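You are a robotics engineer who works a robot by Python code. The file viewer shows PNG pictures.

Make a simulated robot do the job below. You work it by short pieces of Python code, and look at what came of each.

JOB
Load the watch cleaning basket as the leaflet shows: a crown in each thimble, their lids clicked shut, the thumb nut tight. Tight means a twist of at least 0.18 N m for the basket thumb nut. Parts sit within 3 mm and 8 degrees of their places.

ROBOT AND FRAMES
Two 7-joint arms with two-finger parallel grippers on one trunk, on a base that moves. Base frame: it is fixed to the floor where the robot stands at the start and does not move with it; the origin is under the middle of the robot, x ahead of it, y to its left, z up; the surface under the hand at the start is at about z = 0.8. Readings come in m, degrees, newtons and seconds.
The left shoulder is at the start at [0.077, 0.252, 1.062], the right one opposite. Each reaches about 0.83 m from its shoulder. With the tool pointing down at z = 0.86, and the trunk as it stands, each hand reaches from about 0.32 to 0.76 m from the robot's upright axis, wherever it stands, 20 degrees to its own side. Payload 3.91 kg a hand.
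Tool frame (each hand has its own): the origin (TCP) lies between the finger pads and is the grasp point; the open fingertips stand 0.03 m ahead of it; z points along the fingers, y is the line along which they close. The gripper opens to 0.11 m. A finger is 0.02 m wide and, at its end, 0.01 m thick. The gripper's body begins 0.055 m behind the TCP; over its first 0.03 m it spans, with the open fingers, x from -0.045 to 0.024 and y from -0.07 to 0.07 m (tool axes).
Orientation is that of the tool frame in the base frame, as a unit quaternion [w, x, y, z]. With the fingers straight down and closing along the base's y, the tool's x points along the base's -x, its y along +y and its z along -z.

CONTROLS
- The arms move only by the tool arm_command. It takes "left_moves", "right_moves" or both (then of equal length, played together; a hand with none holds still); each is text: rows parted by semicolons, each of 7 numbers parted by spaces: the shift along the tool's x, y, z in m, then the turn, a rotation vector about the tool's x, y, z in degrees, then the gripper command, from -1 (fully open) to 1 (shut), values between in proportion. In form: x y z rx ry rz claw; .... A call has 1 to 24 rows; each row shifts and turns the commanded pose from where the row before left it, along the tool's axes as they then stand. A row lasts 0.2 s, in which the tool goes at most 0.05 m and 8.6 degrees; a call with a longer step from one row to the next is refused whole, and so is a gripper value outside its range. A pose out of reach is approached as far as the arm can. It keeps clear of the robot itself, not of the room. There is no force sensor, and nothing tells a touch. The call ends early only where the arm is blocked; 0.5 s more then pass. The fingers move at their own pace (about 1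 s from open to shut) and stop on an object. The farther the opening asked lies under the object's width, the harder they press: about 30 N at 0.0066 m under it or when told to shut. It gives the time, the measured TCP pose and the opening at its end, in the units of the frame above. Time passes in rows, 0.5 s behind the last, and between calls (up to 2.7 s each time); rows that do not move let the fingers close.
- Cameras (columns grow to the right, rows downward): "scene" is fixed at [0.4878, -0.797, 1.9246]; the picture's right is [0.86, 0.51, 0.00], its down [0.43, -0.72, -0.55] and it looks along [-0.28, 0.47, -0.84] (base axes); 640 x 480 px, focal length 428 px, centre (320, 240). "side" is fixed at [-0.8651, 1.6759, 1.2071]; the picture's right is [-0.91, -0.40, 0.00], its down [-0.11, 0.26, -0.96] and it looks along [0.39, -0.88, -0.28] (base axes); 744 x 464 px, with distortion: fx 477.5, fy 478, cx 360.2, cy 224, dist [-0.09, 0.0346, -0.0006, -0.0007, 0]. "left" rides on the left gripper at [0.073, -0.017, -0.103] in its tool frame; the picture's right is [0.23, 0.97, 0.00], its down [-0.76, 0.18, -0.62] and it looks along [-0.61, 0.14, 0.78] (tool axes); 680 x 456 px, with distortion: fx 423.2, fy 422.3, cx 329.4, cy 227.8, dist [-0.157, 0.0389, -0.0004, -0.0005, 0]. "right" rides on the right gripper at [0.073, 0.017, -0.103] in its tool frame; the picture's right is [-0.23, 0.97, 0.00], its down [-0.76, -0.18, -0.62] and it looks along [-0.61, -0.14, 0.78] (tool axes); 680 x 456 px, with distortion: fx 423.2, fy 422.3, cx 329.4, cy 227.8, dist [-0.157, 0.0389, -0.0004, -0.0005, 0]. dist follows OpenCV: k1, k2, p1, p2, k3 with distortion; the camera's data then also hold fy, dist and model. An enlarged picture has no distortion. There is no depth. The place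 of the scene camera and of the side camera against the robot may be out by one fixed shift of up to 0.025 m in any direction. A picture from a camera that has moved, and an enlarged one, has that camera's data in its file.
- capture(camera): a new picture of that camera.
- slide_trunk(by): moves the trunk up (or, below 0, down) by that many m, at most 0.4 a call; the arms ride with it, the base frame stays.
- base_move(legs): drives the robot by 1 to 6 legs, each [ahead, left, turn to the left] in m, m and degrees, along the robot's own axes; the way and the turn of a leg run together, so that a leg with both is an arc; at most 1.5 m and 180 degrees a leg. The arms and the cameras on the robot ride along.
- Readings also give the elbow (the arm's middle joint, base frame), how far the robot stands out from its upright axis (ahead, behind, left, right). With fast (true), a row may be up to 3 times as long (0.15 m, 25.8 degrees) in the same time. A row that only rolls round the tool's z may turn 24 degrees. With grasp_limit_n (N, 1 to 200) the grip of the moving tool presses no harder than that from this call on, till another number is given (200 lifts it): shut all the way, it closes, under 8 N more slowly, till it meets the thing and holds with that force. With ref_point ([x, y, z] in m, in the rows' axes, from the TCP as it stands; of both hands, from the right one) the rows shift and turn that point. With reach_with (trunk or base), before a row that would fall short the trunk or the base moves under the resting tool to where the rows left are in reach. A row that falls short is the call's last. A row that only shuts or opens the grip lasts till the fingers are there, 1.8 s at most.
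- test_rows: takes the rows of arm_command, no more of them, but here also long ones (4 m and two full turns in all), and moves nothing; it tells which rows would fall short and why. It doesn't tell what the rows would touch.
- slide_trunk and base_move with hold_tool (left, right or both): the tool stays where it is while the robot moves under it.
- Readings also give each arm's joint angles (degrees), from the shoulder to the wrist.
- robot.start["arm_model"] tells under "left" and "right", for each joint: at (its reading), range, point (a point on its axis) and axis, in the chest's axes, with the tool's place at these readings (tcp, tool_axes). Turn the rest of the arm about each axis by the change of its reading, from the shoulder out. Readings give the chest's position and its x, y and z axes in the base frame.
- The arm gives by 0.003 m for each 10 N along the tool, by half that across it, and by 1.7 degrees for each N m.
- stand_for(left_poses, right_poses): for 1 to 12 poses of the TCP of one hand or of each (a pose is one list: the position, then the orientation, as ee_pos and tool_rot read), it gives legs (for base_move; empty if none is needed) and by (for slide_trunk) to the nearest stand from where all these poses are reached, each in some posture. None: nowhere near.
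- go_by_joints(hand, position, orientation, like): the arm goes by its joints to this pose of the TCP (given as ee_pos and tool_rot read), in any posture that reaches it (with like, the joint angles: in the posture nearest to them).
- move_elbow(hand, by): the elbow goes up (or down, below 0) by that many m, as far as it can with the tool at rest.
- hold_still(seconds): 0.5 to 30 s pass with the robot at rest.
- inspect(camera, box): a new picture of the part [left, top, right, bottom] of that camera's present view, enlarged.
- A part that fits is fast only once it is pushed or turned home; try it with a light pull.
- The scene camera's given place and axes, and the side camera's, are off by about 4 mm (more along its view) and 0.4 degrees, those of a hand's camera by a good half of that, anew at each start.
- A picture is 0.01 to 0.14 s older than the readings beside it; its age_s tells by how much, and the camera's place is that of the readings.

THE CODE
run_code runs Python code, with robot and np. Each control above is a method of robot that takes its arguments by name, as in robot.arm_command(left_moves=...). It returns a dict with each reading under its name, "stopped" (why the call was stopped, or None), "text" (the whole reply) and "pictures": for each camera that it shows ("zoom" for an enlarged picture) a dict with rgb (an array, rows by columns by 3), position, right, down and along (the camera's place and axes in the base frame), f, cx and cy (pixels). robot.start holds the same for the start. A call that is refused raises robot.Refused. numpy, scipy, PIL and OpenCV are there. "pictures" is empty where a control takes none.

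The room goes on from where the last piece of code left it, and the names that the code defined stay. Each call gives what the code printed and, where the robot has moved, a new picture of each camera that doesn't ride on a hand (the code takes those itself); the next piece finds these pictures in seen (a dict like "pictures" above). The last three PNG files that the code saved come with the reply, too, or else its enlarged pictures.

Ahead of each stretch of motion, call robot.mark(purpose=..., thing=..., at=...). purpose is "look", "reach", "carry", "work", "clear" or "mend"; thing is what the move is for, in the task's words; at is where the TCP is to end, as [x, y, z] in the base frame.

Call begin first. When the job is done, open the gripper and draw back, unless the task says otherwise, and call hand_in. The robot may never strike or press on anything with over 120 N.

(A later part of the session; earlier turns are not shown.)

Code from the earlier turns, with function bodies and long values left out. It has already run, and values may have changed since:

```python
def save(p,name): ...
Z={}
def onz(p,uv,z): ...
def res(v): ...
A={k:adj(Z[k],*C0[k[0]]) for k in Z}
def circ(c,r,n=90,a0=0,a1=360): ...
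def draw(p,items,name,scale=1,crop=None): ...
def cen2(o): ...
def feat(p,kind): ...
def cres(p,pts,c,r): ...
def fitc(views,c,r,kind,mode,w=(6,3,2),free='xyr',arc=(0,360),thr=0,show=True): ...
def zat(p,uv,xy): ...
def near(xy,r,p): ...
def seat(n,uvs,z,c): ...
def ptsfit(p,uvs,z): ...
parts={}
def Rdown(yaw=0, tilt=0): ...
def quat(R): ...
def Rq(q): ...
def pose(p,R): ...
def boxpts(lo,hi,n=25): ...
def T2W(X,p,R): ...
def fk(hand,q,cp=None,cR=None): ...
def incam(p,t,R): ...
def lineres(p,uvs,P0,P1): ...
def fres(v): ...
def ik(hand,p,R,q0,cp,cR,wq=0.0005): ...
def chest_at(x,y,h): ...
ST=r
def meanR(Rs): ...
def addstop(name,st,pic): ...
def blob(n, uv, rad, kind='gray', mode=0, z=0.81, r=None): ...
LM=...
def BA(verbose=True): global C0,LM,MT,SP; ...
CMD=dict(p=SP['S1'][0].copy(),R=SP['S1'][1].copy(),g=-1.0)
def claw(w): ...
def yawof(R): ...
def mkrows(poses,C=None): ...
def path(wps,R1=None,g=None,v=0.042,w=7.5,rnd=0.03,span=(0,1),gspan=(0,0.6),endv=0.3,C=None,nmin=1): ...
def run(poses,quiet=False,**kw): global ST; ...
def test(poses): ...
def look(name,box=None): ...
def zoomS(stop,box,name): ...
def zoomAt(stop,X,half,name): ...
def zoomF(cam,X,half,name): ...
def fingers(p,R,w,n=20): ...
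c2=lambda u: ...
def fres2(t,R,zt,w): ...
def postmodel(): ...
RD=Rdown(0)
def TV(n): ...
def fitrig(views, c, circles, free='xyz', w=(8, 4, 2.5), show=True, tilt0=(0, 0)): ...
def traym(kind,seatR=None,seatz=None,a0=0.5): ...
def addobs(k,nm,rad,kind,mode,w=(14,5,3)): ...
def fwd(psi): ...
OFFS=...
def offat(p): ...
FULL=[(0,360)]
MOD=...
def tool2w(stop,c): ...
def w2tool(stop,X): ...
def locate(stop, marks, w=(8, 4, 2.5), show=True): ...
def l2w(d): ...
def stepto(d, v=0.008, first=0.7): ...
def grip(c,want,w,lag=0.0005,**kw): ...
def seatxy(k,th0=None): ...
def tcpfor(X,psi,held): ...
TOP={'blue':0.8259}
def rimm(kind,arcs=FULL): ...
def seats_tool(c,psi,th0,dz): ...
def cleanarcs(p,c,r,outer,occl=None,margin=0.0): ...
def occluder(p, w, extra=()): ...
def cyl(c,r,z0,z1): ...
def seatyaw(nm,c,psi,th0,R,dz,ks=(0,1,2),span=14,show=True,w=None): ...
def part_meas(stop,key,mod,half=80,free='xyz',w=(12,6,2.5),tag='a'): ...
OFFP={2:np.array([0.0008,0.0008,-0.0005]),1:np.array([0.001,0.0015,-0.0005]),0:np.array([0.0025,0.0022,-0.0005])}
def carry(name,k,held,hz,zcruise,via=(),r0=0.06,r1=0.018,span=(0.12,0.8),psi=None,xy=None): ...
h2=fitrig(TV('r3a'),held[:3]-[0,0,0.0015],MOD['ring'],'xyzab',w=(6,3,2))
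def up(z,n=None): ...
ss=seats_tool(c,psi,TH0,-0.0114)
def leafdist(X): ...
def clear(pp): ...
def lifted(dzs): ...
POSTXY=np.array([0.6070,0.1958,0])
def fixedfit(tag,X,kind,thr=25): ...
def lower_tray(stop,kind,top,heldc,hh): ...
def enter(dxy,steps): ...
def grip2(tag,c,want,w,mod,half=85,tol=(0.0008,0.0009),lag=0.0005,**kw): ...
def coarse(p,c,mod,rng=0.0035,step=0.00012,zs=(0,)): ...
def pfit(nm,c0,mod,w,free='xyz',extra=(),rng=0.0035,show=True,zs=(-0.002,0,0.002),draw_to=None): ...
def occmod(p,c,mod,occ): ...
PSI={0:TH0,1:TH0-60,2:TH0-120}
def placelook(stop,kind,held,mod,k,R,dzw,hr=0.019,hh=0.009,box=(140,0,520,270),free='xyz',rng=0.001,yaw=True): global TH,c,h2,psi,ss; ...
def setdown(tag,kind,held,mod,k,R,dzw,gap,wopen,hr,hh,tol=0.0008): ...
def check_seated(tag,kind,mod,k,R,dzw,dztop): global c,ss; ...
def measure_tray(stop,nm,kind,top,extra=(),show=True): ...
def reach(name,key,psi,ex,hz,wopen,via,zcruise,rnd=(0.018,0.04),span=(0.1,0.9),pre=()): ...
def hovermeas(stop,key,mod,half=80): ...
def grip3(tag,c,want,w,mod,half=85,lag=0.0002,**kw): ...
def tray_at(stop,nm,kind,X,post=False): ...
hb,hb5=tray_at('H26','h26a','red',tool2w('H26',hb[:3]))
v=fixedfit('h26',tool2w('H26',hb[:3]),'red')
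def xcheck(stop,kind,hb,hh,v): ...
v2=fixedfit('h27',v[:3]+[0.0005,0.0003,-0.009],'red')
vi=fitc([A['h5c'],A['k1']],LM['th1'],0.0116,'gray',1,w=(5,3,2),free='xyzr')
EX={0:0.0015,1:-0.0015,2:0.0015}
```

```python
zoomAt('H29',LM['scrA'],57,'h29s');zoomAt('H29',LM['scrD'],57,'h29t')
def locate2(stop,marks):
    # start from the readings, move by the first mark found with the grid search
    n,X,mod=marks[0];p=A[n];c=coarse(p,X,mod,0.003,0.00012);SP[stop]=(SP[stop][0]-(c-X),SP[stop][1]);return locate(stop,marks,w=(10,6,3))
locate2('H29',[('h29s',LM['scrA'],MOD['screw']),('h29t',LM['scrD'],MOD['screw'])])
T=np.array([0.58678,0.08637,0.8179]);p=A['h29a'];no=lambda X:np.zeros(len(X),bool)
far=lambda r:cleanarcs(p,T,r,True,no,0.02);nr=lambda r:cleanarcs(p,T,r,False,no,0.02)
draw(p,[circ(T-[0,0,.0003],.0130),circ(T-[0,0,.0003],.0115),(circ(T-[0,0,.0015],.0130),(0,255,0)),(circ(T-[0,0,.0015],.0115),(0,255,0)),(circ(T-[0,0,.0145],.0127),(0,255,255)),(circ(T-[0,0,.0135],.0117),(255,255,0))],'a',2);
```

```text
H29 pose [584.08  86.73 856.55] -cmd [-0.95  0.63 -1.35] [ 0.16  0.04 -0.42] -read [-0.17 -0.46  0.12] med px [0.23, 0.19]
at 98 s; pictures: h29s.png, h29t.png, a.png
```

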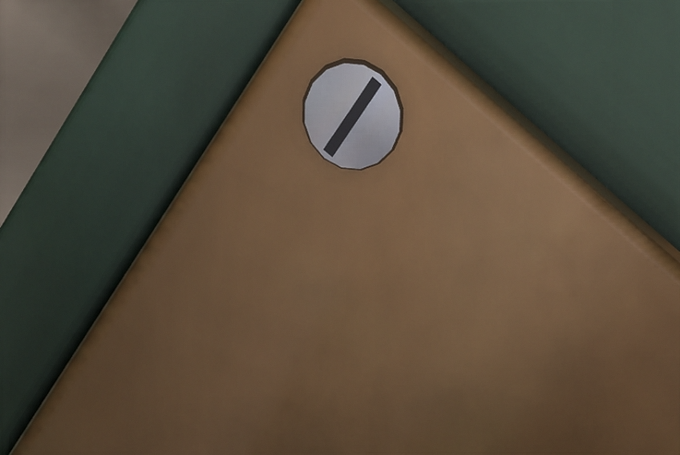

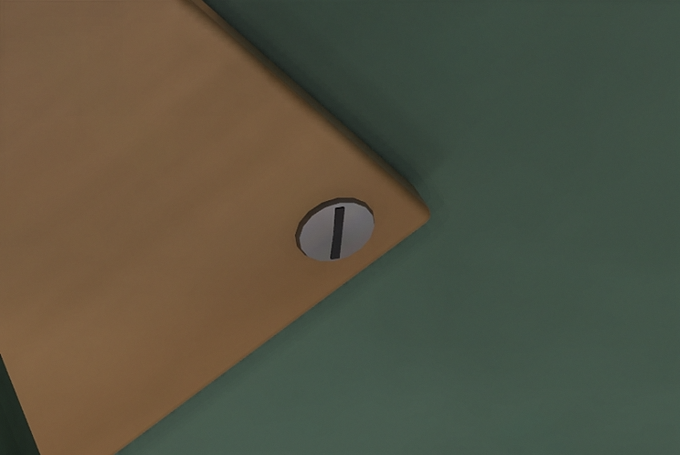

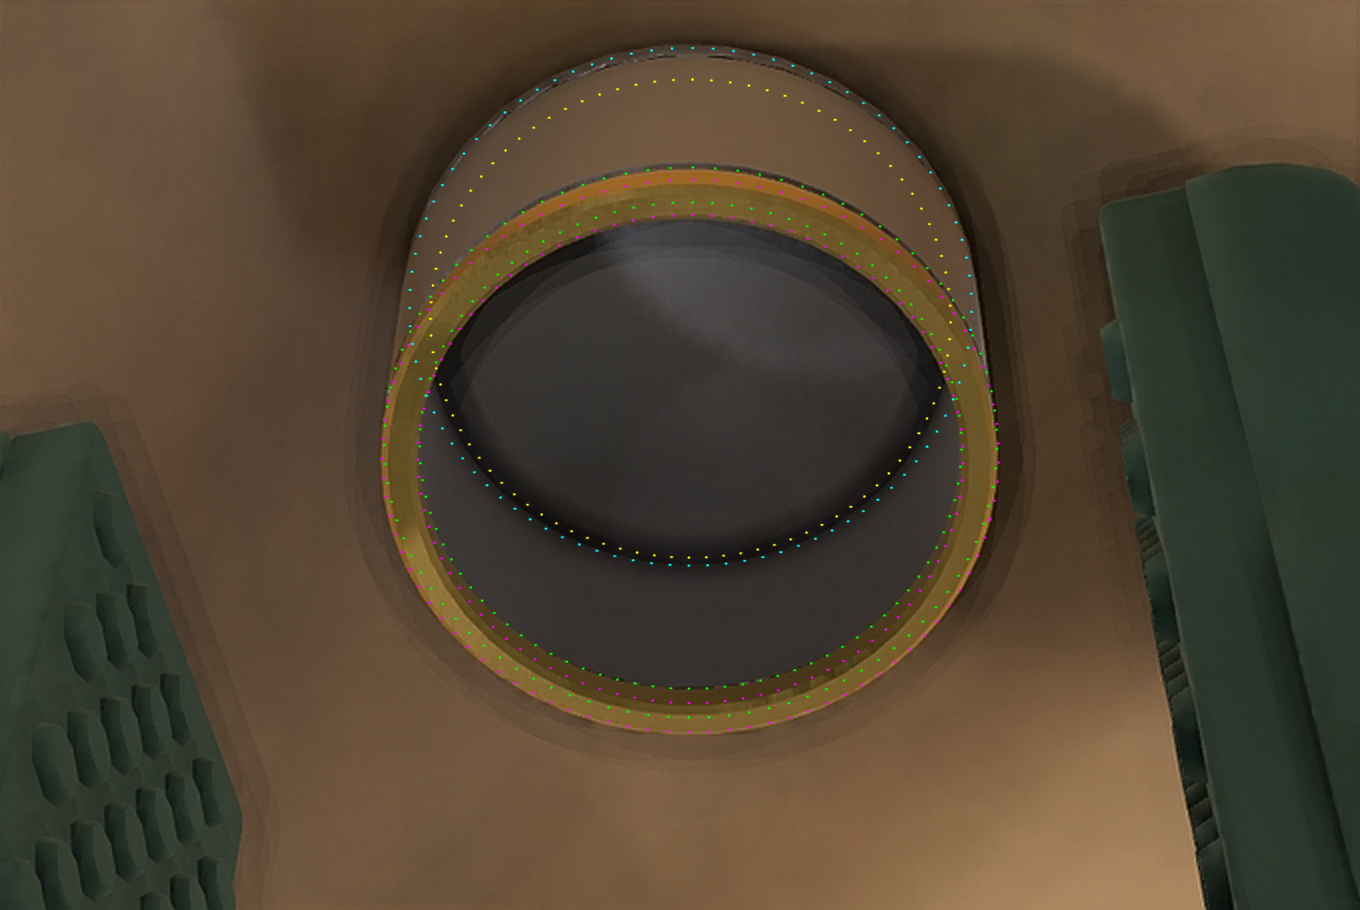

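```python
def tune(p,X,mod,occ=None):
    occ=occ or (lambda X:np.zeros(len(X),bool));out=[]
    for m in mod:
        mm=occmod(p,X,[m],occ)[0];v=fitc([p],np.array(X)+m[:3],m[3],m[4],m[5],w=(5,3,2),free='r',arc=mm[6],show=False);out.append((*m[:3],v[3],*m[4:]))
    print([round(m[3]*1000,2) for m in out]);return out
MOD['th']=[(0,0,-.0003,.0130,'gold',-1,FULL,1,'far'),(0,0,-.0003,.0114,'gold',1,FULL,1,'near'),(0,0,-.0015,.01145,'gold',1,FULL,1,'far'),(0,0,-.0014,.01295,'gold',-1,FULL,1,'out_near')]
v=fitrig(A['h29a'],T,occmod(A['h29a'],T,MOD['th'],no),'xy',w=(5,3));T=v[:3];MOD['th']=tune(A['h29a'],T,MOD['th']);parts['th1']=T
for k,(n,uv) in {'th2':('s9',(389,237)),'th3':('s3',(181,135))}.items(): parts[k]=onz(A[n],uv,0.8175)*[1,1,0]+[0,0,0.8179]
c=pfit('h29a',w2tool('H29',T),MOD['th'],0.0383);print(w2tool('H29',T)*1000)
OFFS.append((T,SP['H29'][0]-CMD['p']))
held=grip3('G10',c,[EX[2],0,-0.0215],0.0215,MOD['th'],half=75,lag=0)
assert 0.0235<ST['right_width']<0.026
OFFP[2]=np.array([0.001,0.0012,-0.001])
carry('thimble 1',2,held,0.9035,0.916,r0=0.03,r1=0.01,span=(0.1,0.9))
OFFP[2]=placelook('H30','red',held,MOD['th'],2,0.0147,-0.0202,hr=0.0135,hh=0.015);print(OFFP[2])
```

```text
rig [586.73  86.26 817.9 ] tilt/yaw [0. 0. 0.] n 230 med 0.73
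[np.float64(13.2), np.float64(11.36), np.float64(11.5), np.float64(12.98)]
   rig [  2.52   1.26 -38.81] tilt/yaw [0. 0. 0.] n 219 med 0.49
[  2.4517   1.2205 -38.6422]
t 100.2 rows 5 cmd [586.6  86.5 840.6] yaw -38.0 err [-0.9  0.5  0. ] [ 0.15  0.07 -0.54] w 0.0244 q [117.1, 48.3, -90.5, 122.9, -95.0, 88.1, -38.3] elb [0.626, -0.2206, 1.0421] stop None
G10 picpose-cmd [ 0.1  0.8 -0.7] [ 0.19 -0.04 -0.32]
   rig [  0.89  -0.01 -22.64] tilt/yaw [0. 0. 0.] n 155 med 0.85
t 103.3 rows 13 cmd [601.2 166.9 904.5] yaw -99.8 err [-0.2 -0.2 -1.5] [ 0.15 -0.18 -0.02] w 0.0244 q [124.5, 34.4, -87.3, 108.5, -87.2, 93.2, 22.6] elb [0.6385, -0.1379, 1.0767] stop None
H30 picpose-cmd [-1.1 -0.1 -2.6] [ 0.01 -0.19  0.17]
   rig [-28.63   0.59 -38.47] tilt/yaw [0. 0. 0.] n 76 med 0.24
   tray in world by readings [606.12 194.93 864.03]
   rig [  0.6    0.03 -22.23] tilt/yaw [0. 0. 0.] n 160 med 0.25
h30a seat yaw 20.7 score 7.6 median 5.2
seat-held [ -0.2334   0.5535 -36.4389]
[ 0.0003  0.0008 -0.002 ]
at 103 s; pictures: scene, side, h30a.png, h30b.png, a.png
```

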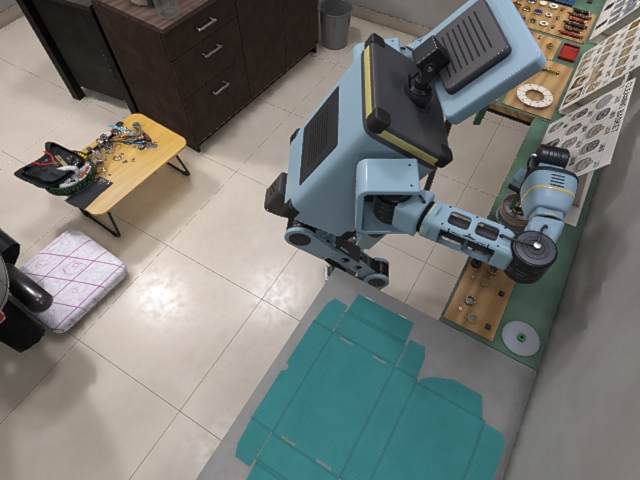

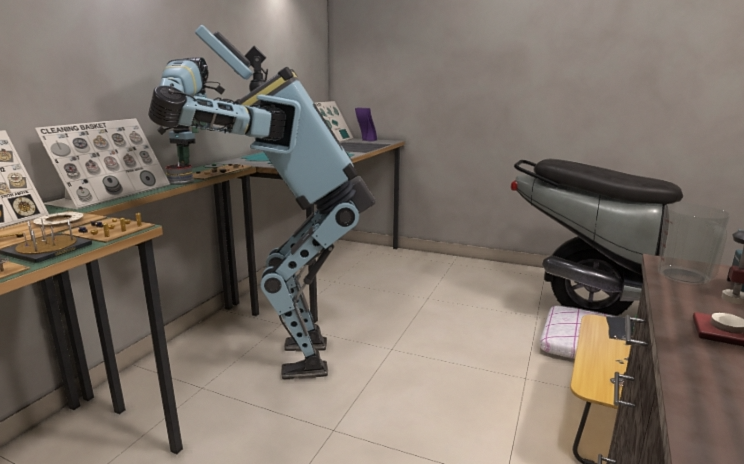

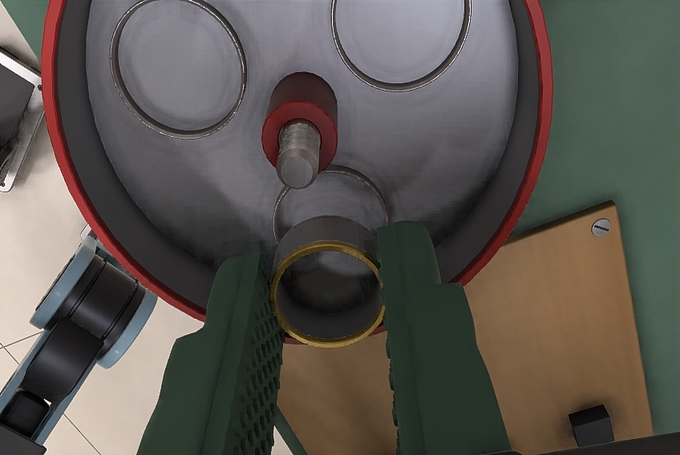

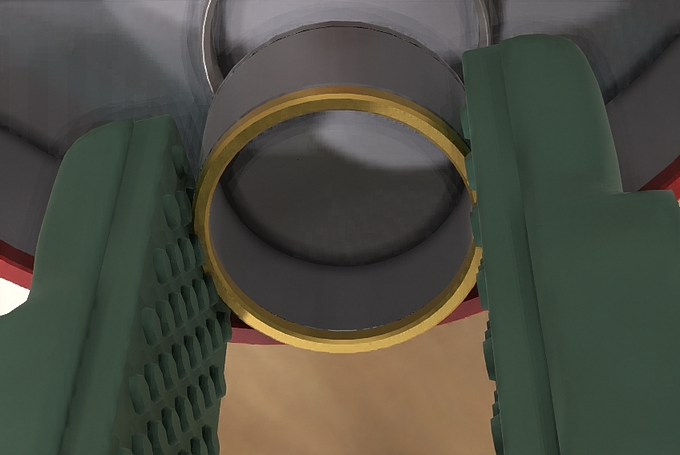

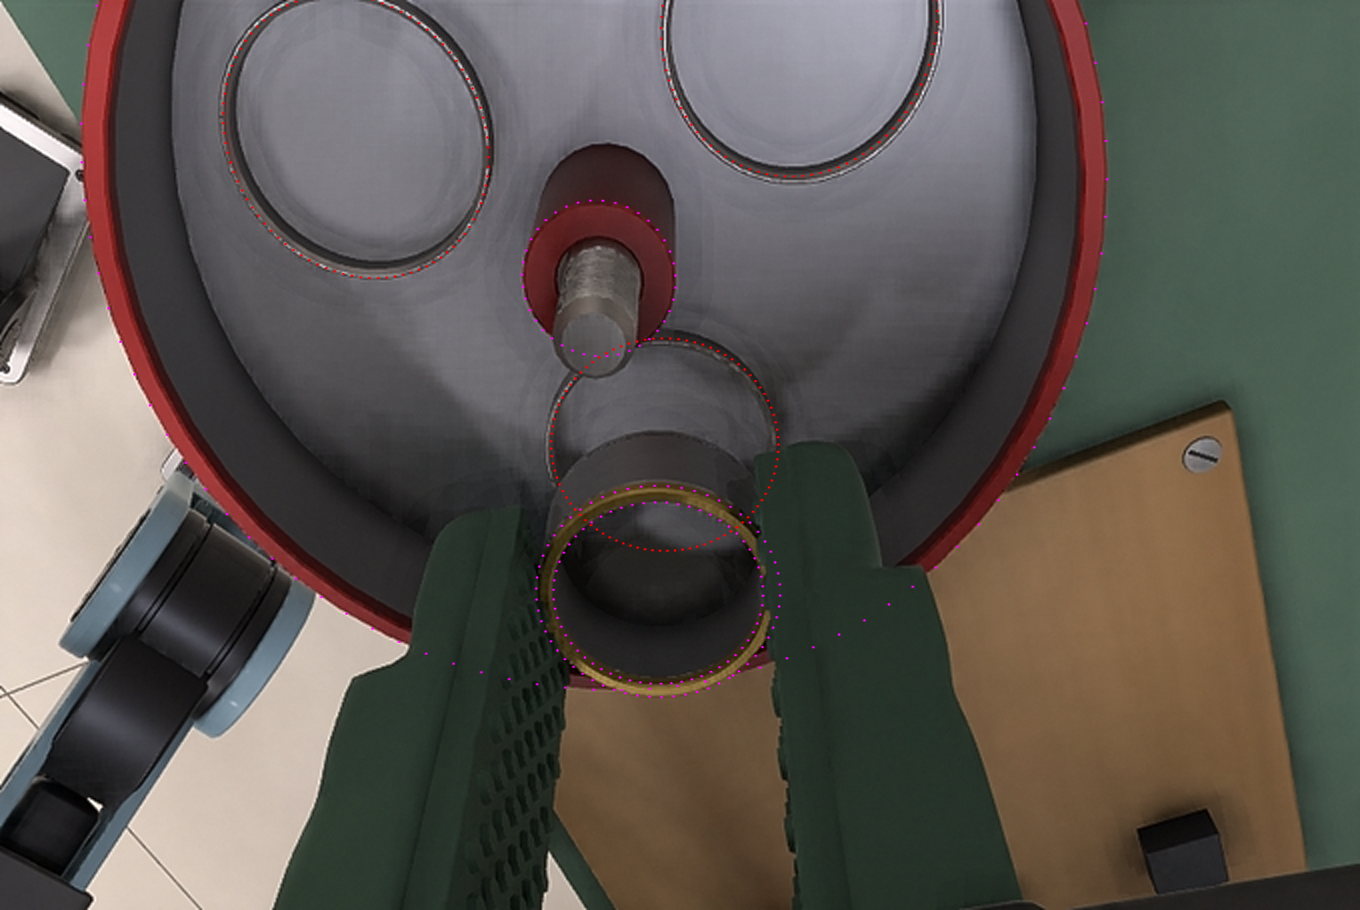

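```python
def setdown2(tag,kind,mod,k,R,dzw,hh,dfloor,wopen,hr,stop_above=0.0034,end_above=0.0005):
    d=ss[k]-h2[:3];d[2]=(c[2]+dfloor+stop_above)-(h2[2]-hh);print('   move',d*1000)
    run(stepto(d))
    placelook(tag,kind,h2,mod,k,R,dzw,hr=hr,hh=hh,yaw=False)
    e=ss[k]-h2[:3];e[2]=(c[2]+dfloor+end_above)-(h2[2]-hh);print('   left',e*1000)
    e[:2]*=0.75;D=l2w(e);p0=CMD['p']
    run([(p0+D*[1,1,0.15],CMD['R'],CMD['g']),(p0+D,CMD['R'],CMD['g']),(p0+D,CMD['R'],CMD['g']),(p0+D,CMD['R'],claw(wopen))])
setdown2('H31','red',MOD['th'],2,0.0147,-0.0202,0.0149,-0.0229,0.0305,0.0135)
v=check_seated('R8','red',MOD['th'],2,0.0147,-0.0202,-0.008);pfit('r8b',v,MOD['th'],0.031,'xyzab',rng=0);print('tray',c[:3]*1000)
```

```text
move [ -0.2334   0.5535 -20.8389]
t 104.7 rows 4 cmd [601.8 167.  883.7] yaw -99.8 err [-1.2  0.3 -0.5] [-0.16  0.01 -0.34] w 0.0244 q [123.7, 34.5, -89.6, 108.7, -88.7, 90.8, 23.1] elb [0.6392, -0.1392, 1.0668] stop None
H31 picpose-cmd [-1.1 -0.6 -0.8] [-0.07 -0.12 -0.28]
   rig [-28.72   0.36 -18.08] tilt/yaw [0. 0. 0.] n 91 med 0.25
   tray in world by readings [606.06 195.07 864.88]
   rig [  0.54   0.04 -22.13] tilt/yaw [0. 0. 0.] n 160 med 0.25
seat-held [ -0.2586   0.312  -16.1475]
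   left [-0.2586  0.312  -3.4475]
t 105.8 rows 4 cmd [602.1 167.2 880.2] yaw -99.8 err [-1.5  0.4 -1.4] [-0.16  0.01 -0.34] w 0.0304 q [123.4, 34.5, -89.8, 108.7, -89.0, 90.6, 23.0] elb [0.6382, -0.1399, 1.0653] stop None
R8 picpose-cmd [-2.3 -1.1 -1.9] [-0.1  -0.06 -0.35]
   rig [-28.92   0.24 -14.6 ] tilt/yaw [0. 0. 0.] n 89 med 0.26
   tray in world by readings [605.54 195.22 863.88]
   rig [  0.51   0.24 -22.6 ] tilt/yaw [0. 0. 0.] n 215 med 0.50
part-seat [ 0.4313 -0.0005  0.    ]
   rig [  0.91   0.13 -23.31] tilt/yaw [-0.34 -0.37  0.  ] n 218 med 0.28
tray [-28.9204   0.2405 -14.5978]
at 106 s; pictures: scene, side, r8a.png, r8b.png, a.png
```

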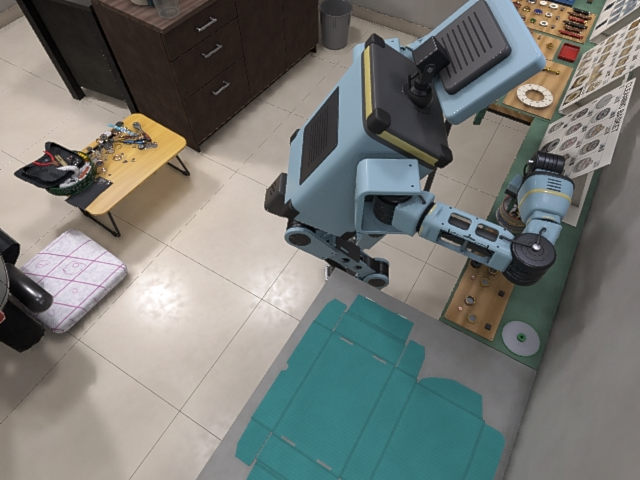

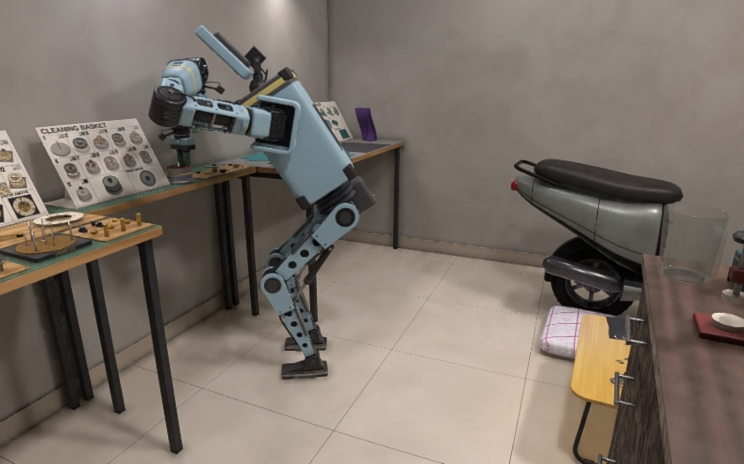

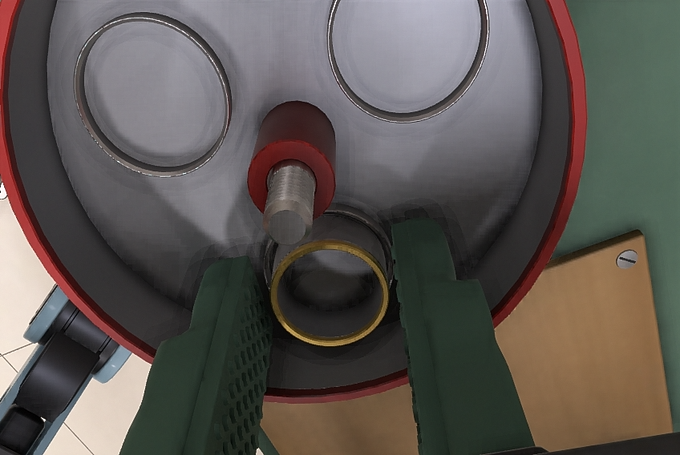

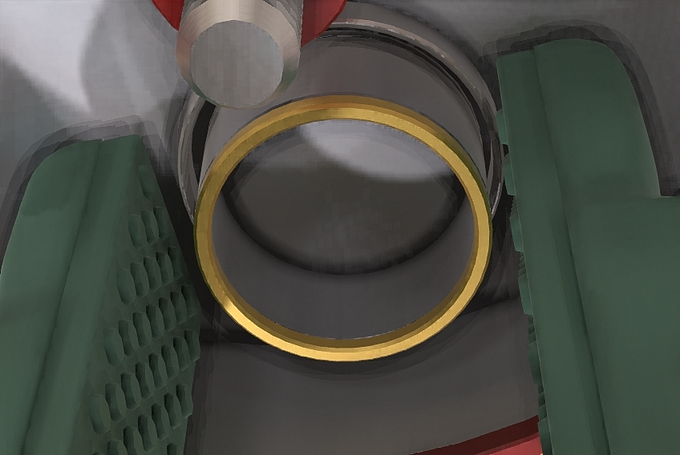

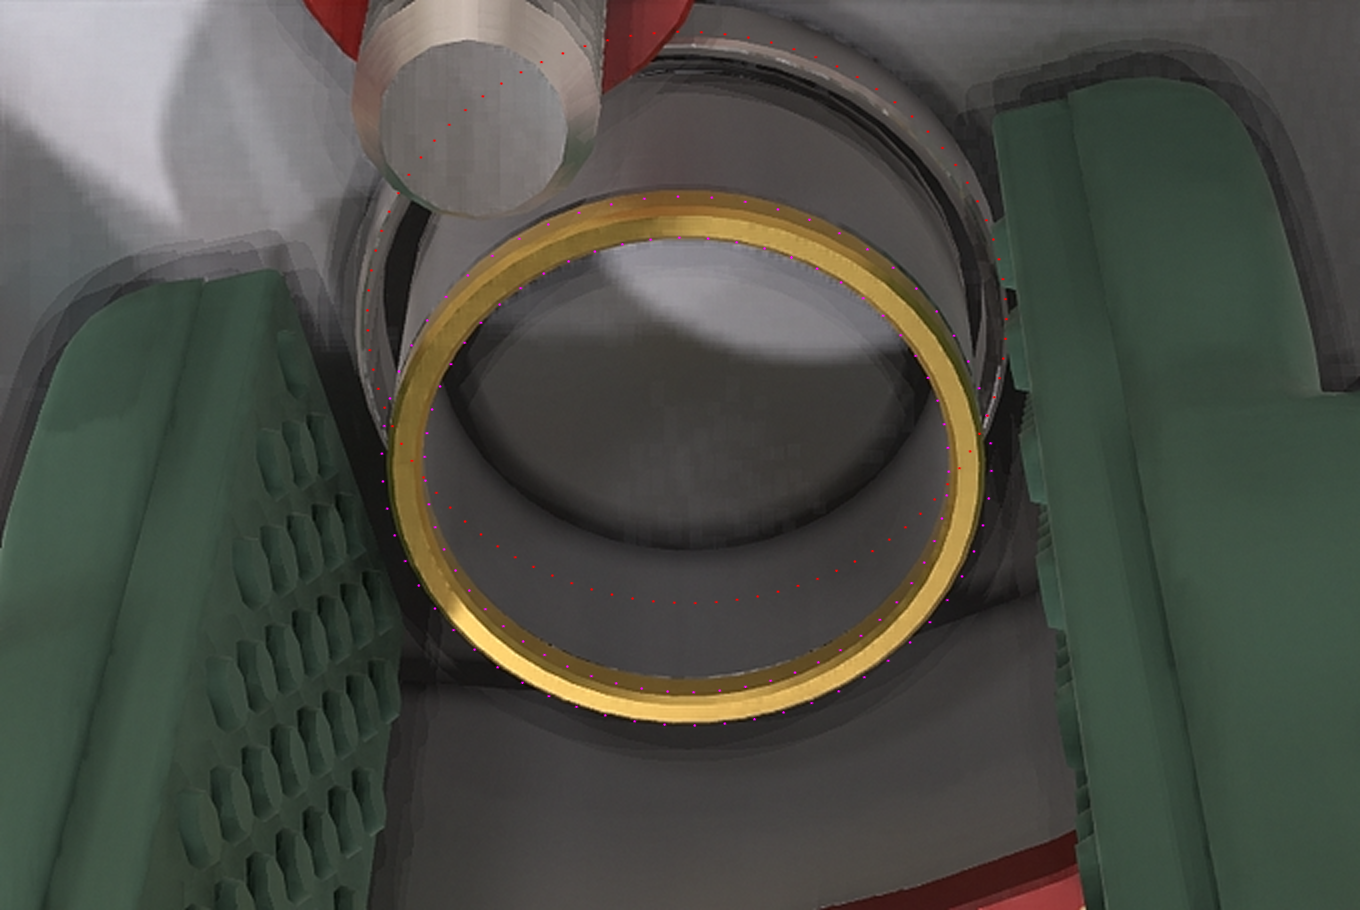

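```python
MOD['th'][0]=(0,0,-.0003,.01305,*MOD['th'][0][4:]);TH0=19.8
reach('thimble 2','th2',PSI[1],EX[1],0.857,0.039,[up(0.918)],0.90,rnd=(0.008,0.035),pre=(0.008,0.024))
c=hovermeas('H32','th2',MOD['th'],half=75)
```

```text
t 109.3 rows 15 cmd [614.5 -27.8 857.5] yaw -39.8 err [-1.7 -0.1 -2.6] [ 0.04  0.11 -0.33] w 0.0384 q [117.7, 70.3, -88.4, 130.1, -92.9, 89.0, -51.6] elb [0.572, -0.3334, 1.0532] stop None
H32 picpose-cmd [-2.3 -0.8 -3.9] [-0.05 -0.09 -0.1 ]
   rig [ -0.81   1.12 -36.42] tilt/yaw [0. 0. 0.] n 216 med 0.41
   expected [ -1.71   1.66 -36.36] off [-2.36  0.53 -3.18]
at 109 s; pictures: scene, side, H32.png, h32a.png, a.png
```

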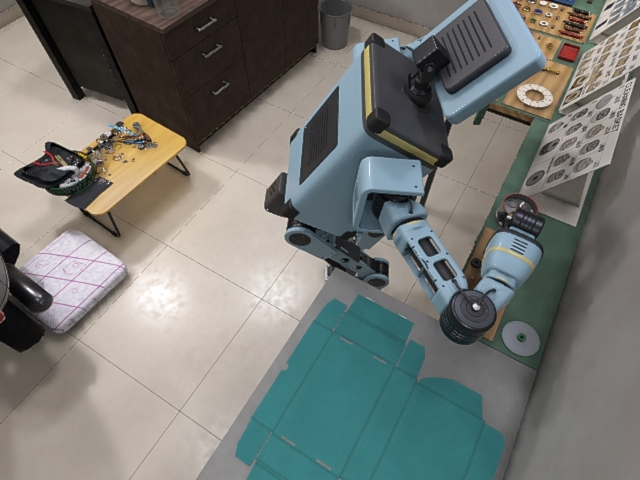

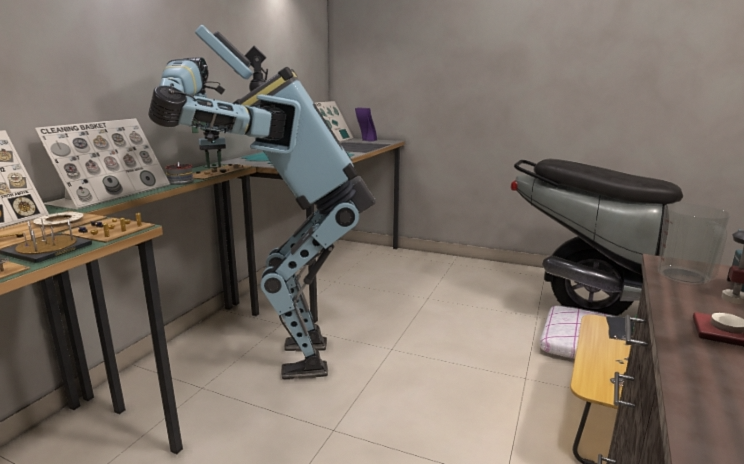

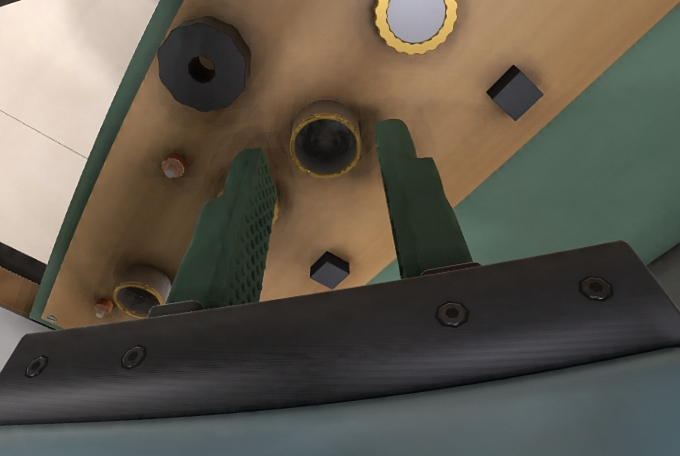

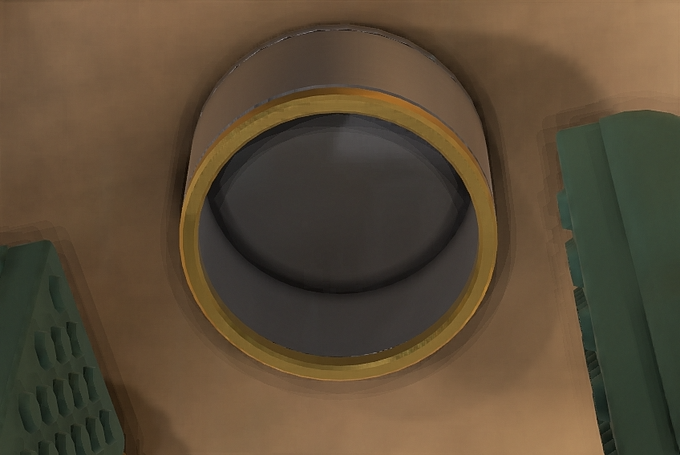

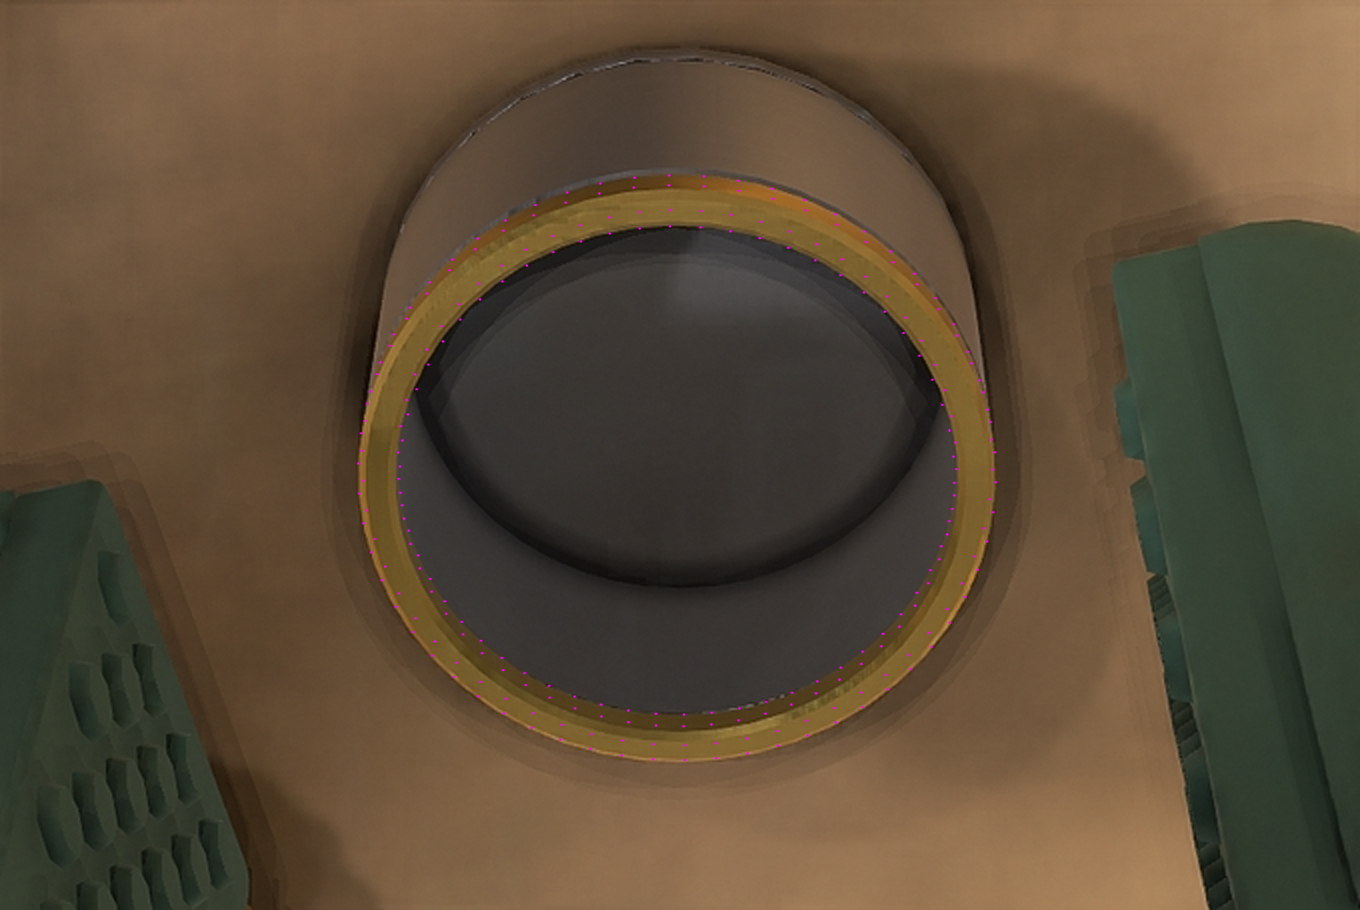

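```python
SP['H32']=(parts['th2']-SP['H32'][1]@RD.T@c[:3],SP['H32'][1]);A['H32']=incam(Z['H32'],SP['H32'][0]+SP['H32'][1]@MT['t'],SP['H32'][1]@MT['R'])
zoomAt('H32',parts['nut'],85,'h32n');zoomAt('H32',parts['cr2'],57,'h32c')
held=grip3('G11',c,[EX[1],0,-0.0215],0.0215,MOD['th'],half=75,lag=0.0004)
assert 0.0235<ST['right_width']<0.026
OFFP[1]=np.array([0.0002,0.002,-0.001])
carry('thimble 2',1,held,0.9035,0.936,r0=0.06,r1=0.012)
OFFP[1]=placelook('H33','red',held,MOD['th'],1,0.0147,-0.0202,hr=0.0135,hh=0.015,box=(140,20,520,290));print(OFFP[1])
save(Z['h32n'],'b.png');save(Z['h32c'],'c.png')
```

```text
t 110.9 rows 4 cmd [615.8 -27.4 842.2] yaw -39.8 err [-1.8 -0.2 -2.3] [ 0.04  0.11 -0.33] w 0.0243 q [115.9, 70.2, -89.2, 129.5, -94.9, 87.4, -51.9] elb [0.5739, -0.3337, 1.0469] stop None
G11 picpose-cmd [-3.2 -0.8 -2.1] [ 0.02 -0.02 -0.13]
   rig [ -2.34  -0.02 -22.27] tilt/yaw [0. 0. 0.] n 152 med 0.31
t 113.6 rows 11 cmd [586.5 211.  904.5] yaw -39.8 err [-2.7 -1.1 -2. ] [ 0.04  0.11 -0.33] w 0.0242 q [124.0, 26.6, -87.4, 103.3, -87.6, 93.0, -34.5] elb [0.6363, -0.095, 1.0748] stop None
H33 picpose-cmd [-2.6 -0.4 -1.9] [ 0.01 -0.12 -0.15]
   rig [ 27.28   3.13 -37.8 ] tilt/yaw [0. 0. 0.] n 90 med 0.24
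   tray in world by readings [606.73 195.11 864.74]
   rig [ -2.48   0.01 -22.  ] tilt/yaw [0. 0. 0.] n 155 med 0.44
h33a seat yaw 18.55 score 2.4 median 1.7
seat-held [  0.7622   3.3268 -36.0046]
[-0.0024 -0.0002 -0.0027]
at 114 s; pictures: scene, side, a.png, b.png, c.png
```

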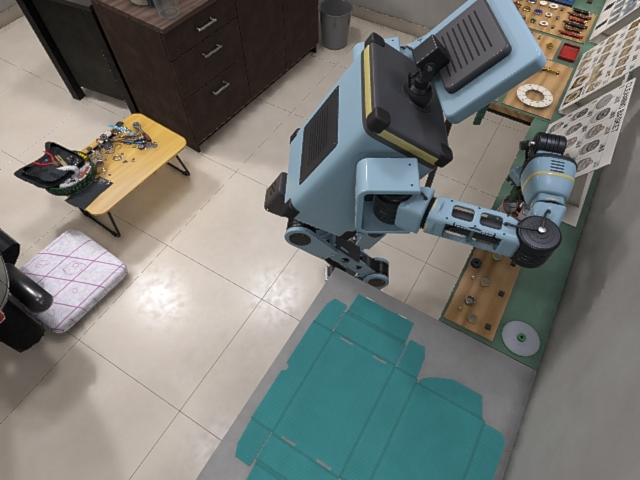

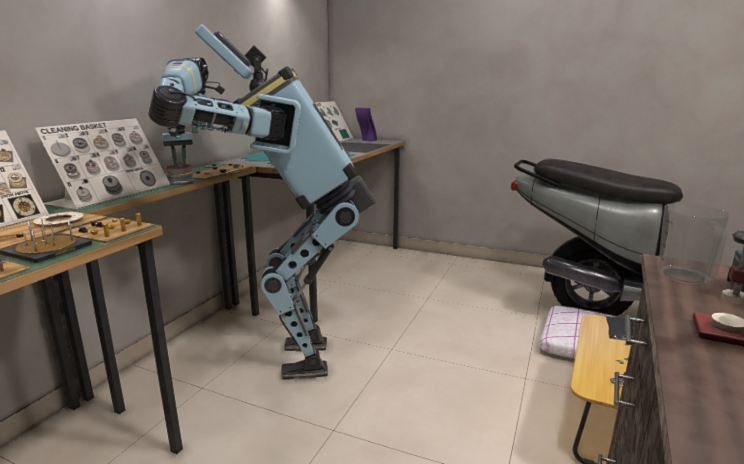

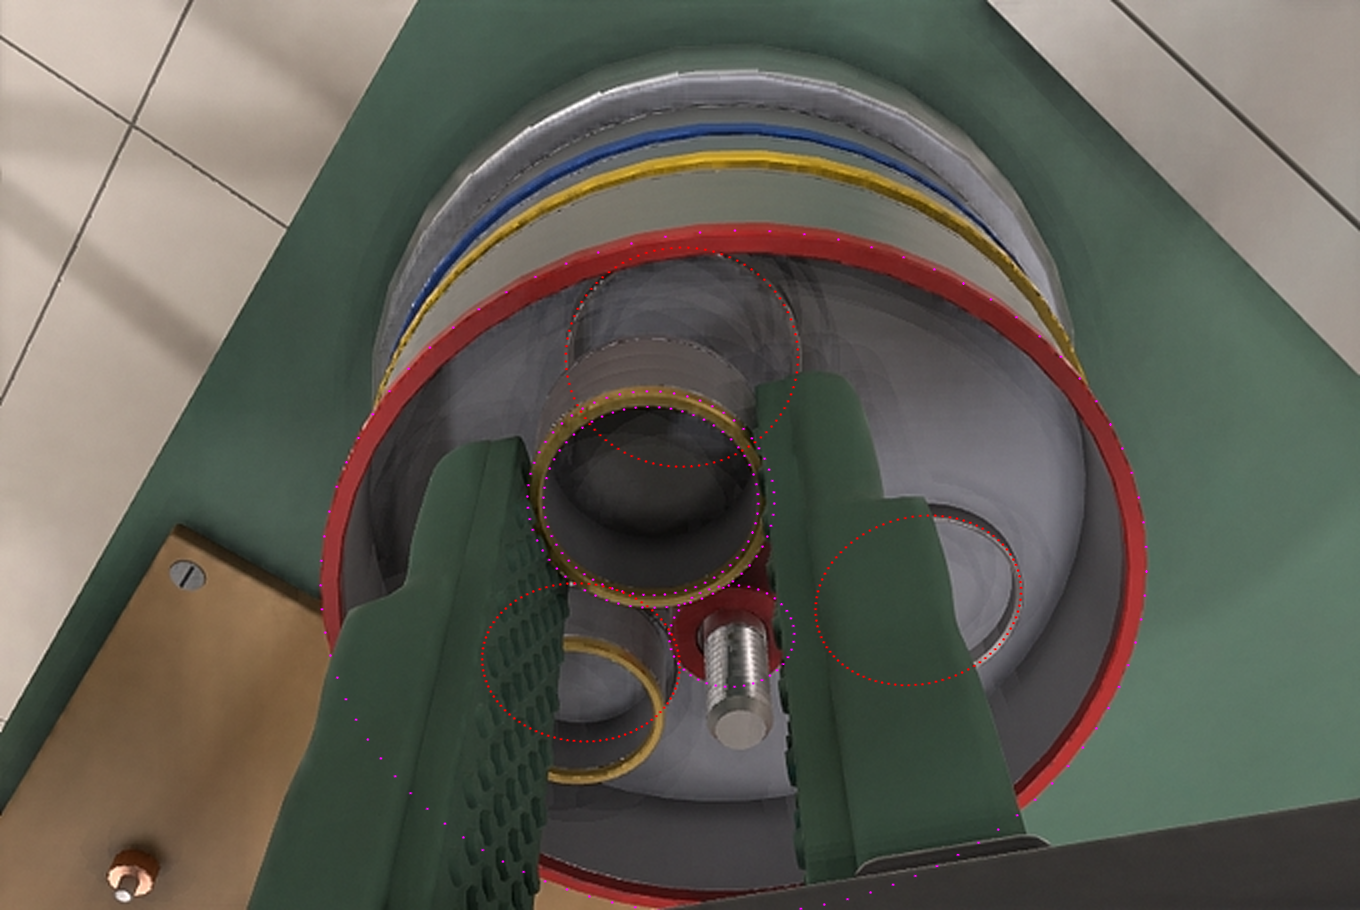

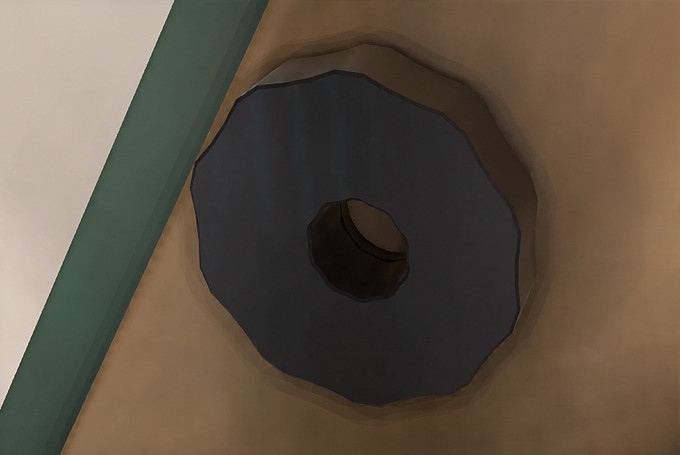

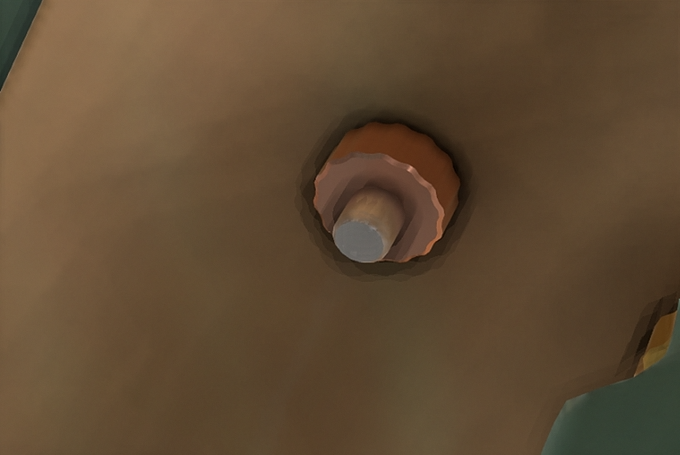

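```python
setdown2('H34','red',MOD['th'],1,0.0147,-0.0202,0.0149,-0.0229,0.0305,0.0135)
v=check_seated('R9','red',MOD['th'],1,0.0147,-0.0202,-0.008);pfit('r9b',v,MOD['th'],0.031,'xyzab',rng=0);print('tray',c[:3]*1000)
```

```text
move [  0.7622   3.3268 -20.4046]
t 114.7 rows 4 cmd [589.2 213.1 884.1] yaw -39.8 err [-1.9  0.7 -0.5] [ 0.04  0.11 -0.33] w 0.0242 q [122.3, 26.2, -88.5, 102.3, -89.6, 91.5, -35.2] elb [0.6362, -0.0912, 1.0646] stop None
H34 picpose-cmd [-2.1  1.3 -1.9] [ 0.04 -0.12 -0.08]
   rig [ 26.74  -1.72 -18.93] tilt/yaw [0. 0. 0.] n 92 med 0.26
   tray in world by readings [606.54 195.62 863.93]
   rig [ -2.43   0.   -22.07] tilt/yaw [0. 0. 0.] n 153 med 0.36
seat-held [  0.1694  -1.5194 -17.0614]
   left [ 0.1694 -1.5194 -4.3614]
t 115.7 rows 4 cmd [588.5 212.1 879.7] yaw -39.8 err [-0.3  1.  -0.2] [-0.07  0.15 -0.33] w 0.0303 q [121.8, 26.4, -88.7, 102.5, -90.0, 91.2, -35.2] elb [0.6382, -0.0926, 1.0623] stop None
R9 picpose-cmd [-0.9  0.6 -1.8] [-0.06  0.02 -0.12]
   rig [ 25.82  -0.84 -14.15] tilt/yaw [0. 0. 0.] n 89 med 0.25
   tray in world by readings [607.12 195.63 864.56]
   rig [ -2.78   0.16 -22.15] tilt/yaw [0. 0. 0.] n 225 med 0.53
part-seat [0.396  0.8033 0.    ]
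   rig [ -2.61   0.1  -22.5 ] tilt/yaw [-0.08  0.2   0.  ] n 224 med 0.45
tray [ 25.8216  -0.8439 -14.1489]
at 116 s; pictures: scene, side, r9a.png, r9b.png, a.png
```

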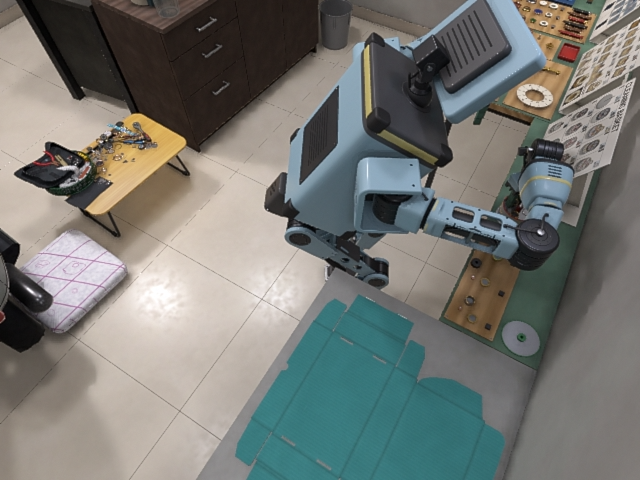

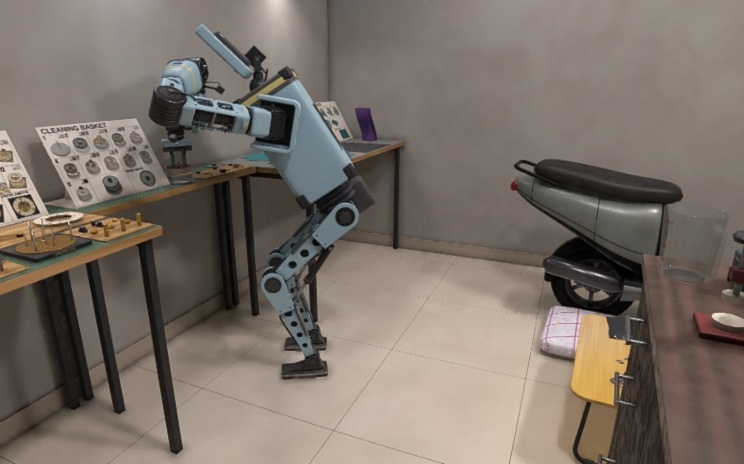

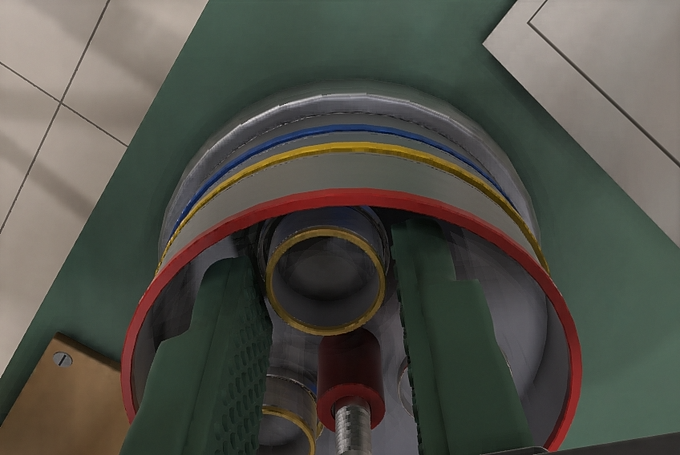

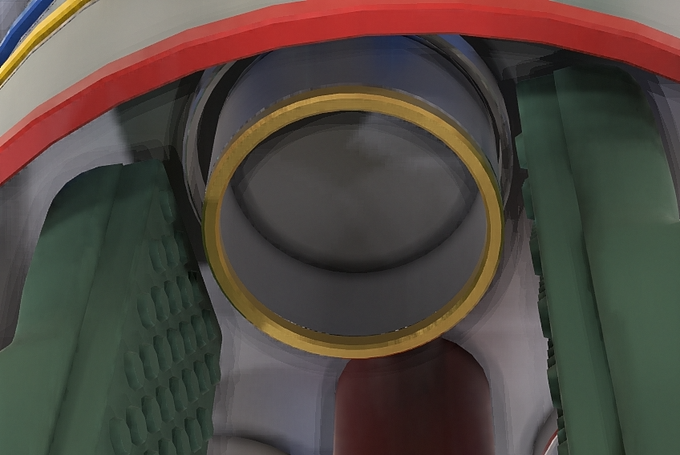

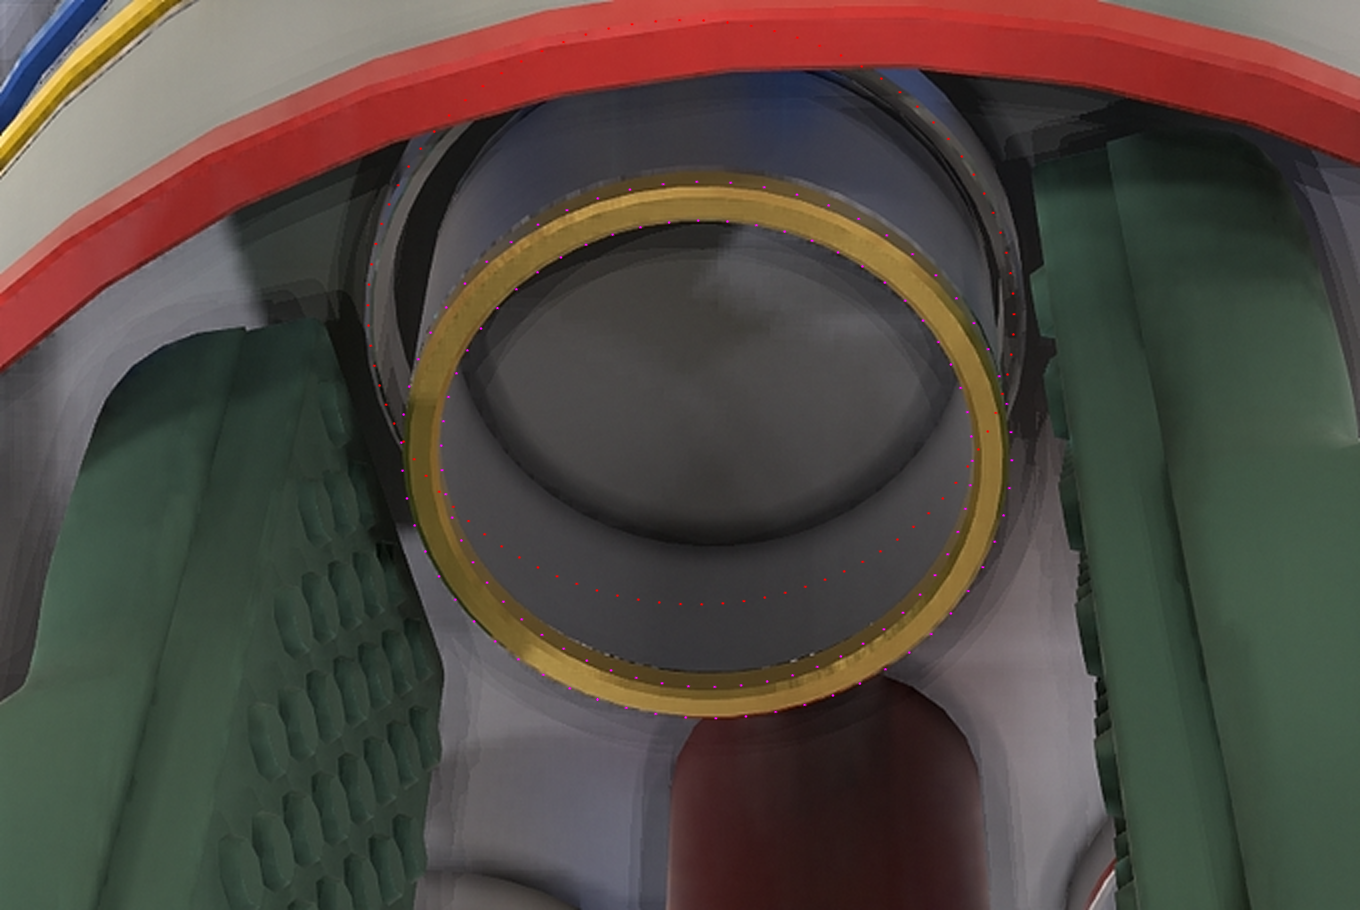

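```python
reach('thimble 3','th3',20,EX[0],0.857,0.039,[up(0.932)],0.905,rnd=(0.018,0.06),span=(0.2,0.9))
c=hovermeas('H35','th3',MOD['th'],half=75)
print(c*1000)
zoomAt('H35',parts['cr3'],45,'h35c');zoomAt('H35',parts['lid3'],60,'h35l')
save(A['h35c'],'b.png');save(A['H35'],'c.png')
```

```text
t 119.5 rows 14 cmd [ 586.7 -151.8  857.9] yaw 20.0 err [-0.3  0.9 -0.8] [-0.23 -0.04  0.04] w 0.0393 q [112.9, 96.6, -84.2, 139.2, -92.1, 87.0, -128.6] elb [0.4601, -0.432, 1.0639] stop None
H35 picpose-cmd [-1.8  2.  -1.5] [-0.05 -0.08  0.08]
   rig [  1.84  -0.82 -38.37] tilt/yaw [0. 0. 0.] n 226 med 0.47
   expected [  1.11  -0.86 -38.85] off [-1.68  1.06 -1.63]
[  1.8392  -0.8201 -38.3682   0.       0.       0.    ]
at 120 s; pictures: scene, side, h35l.png, b.png, c.png
```

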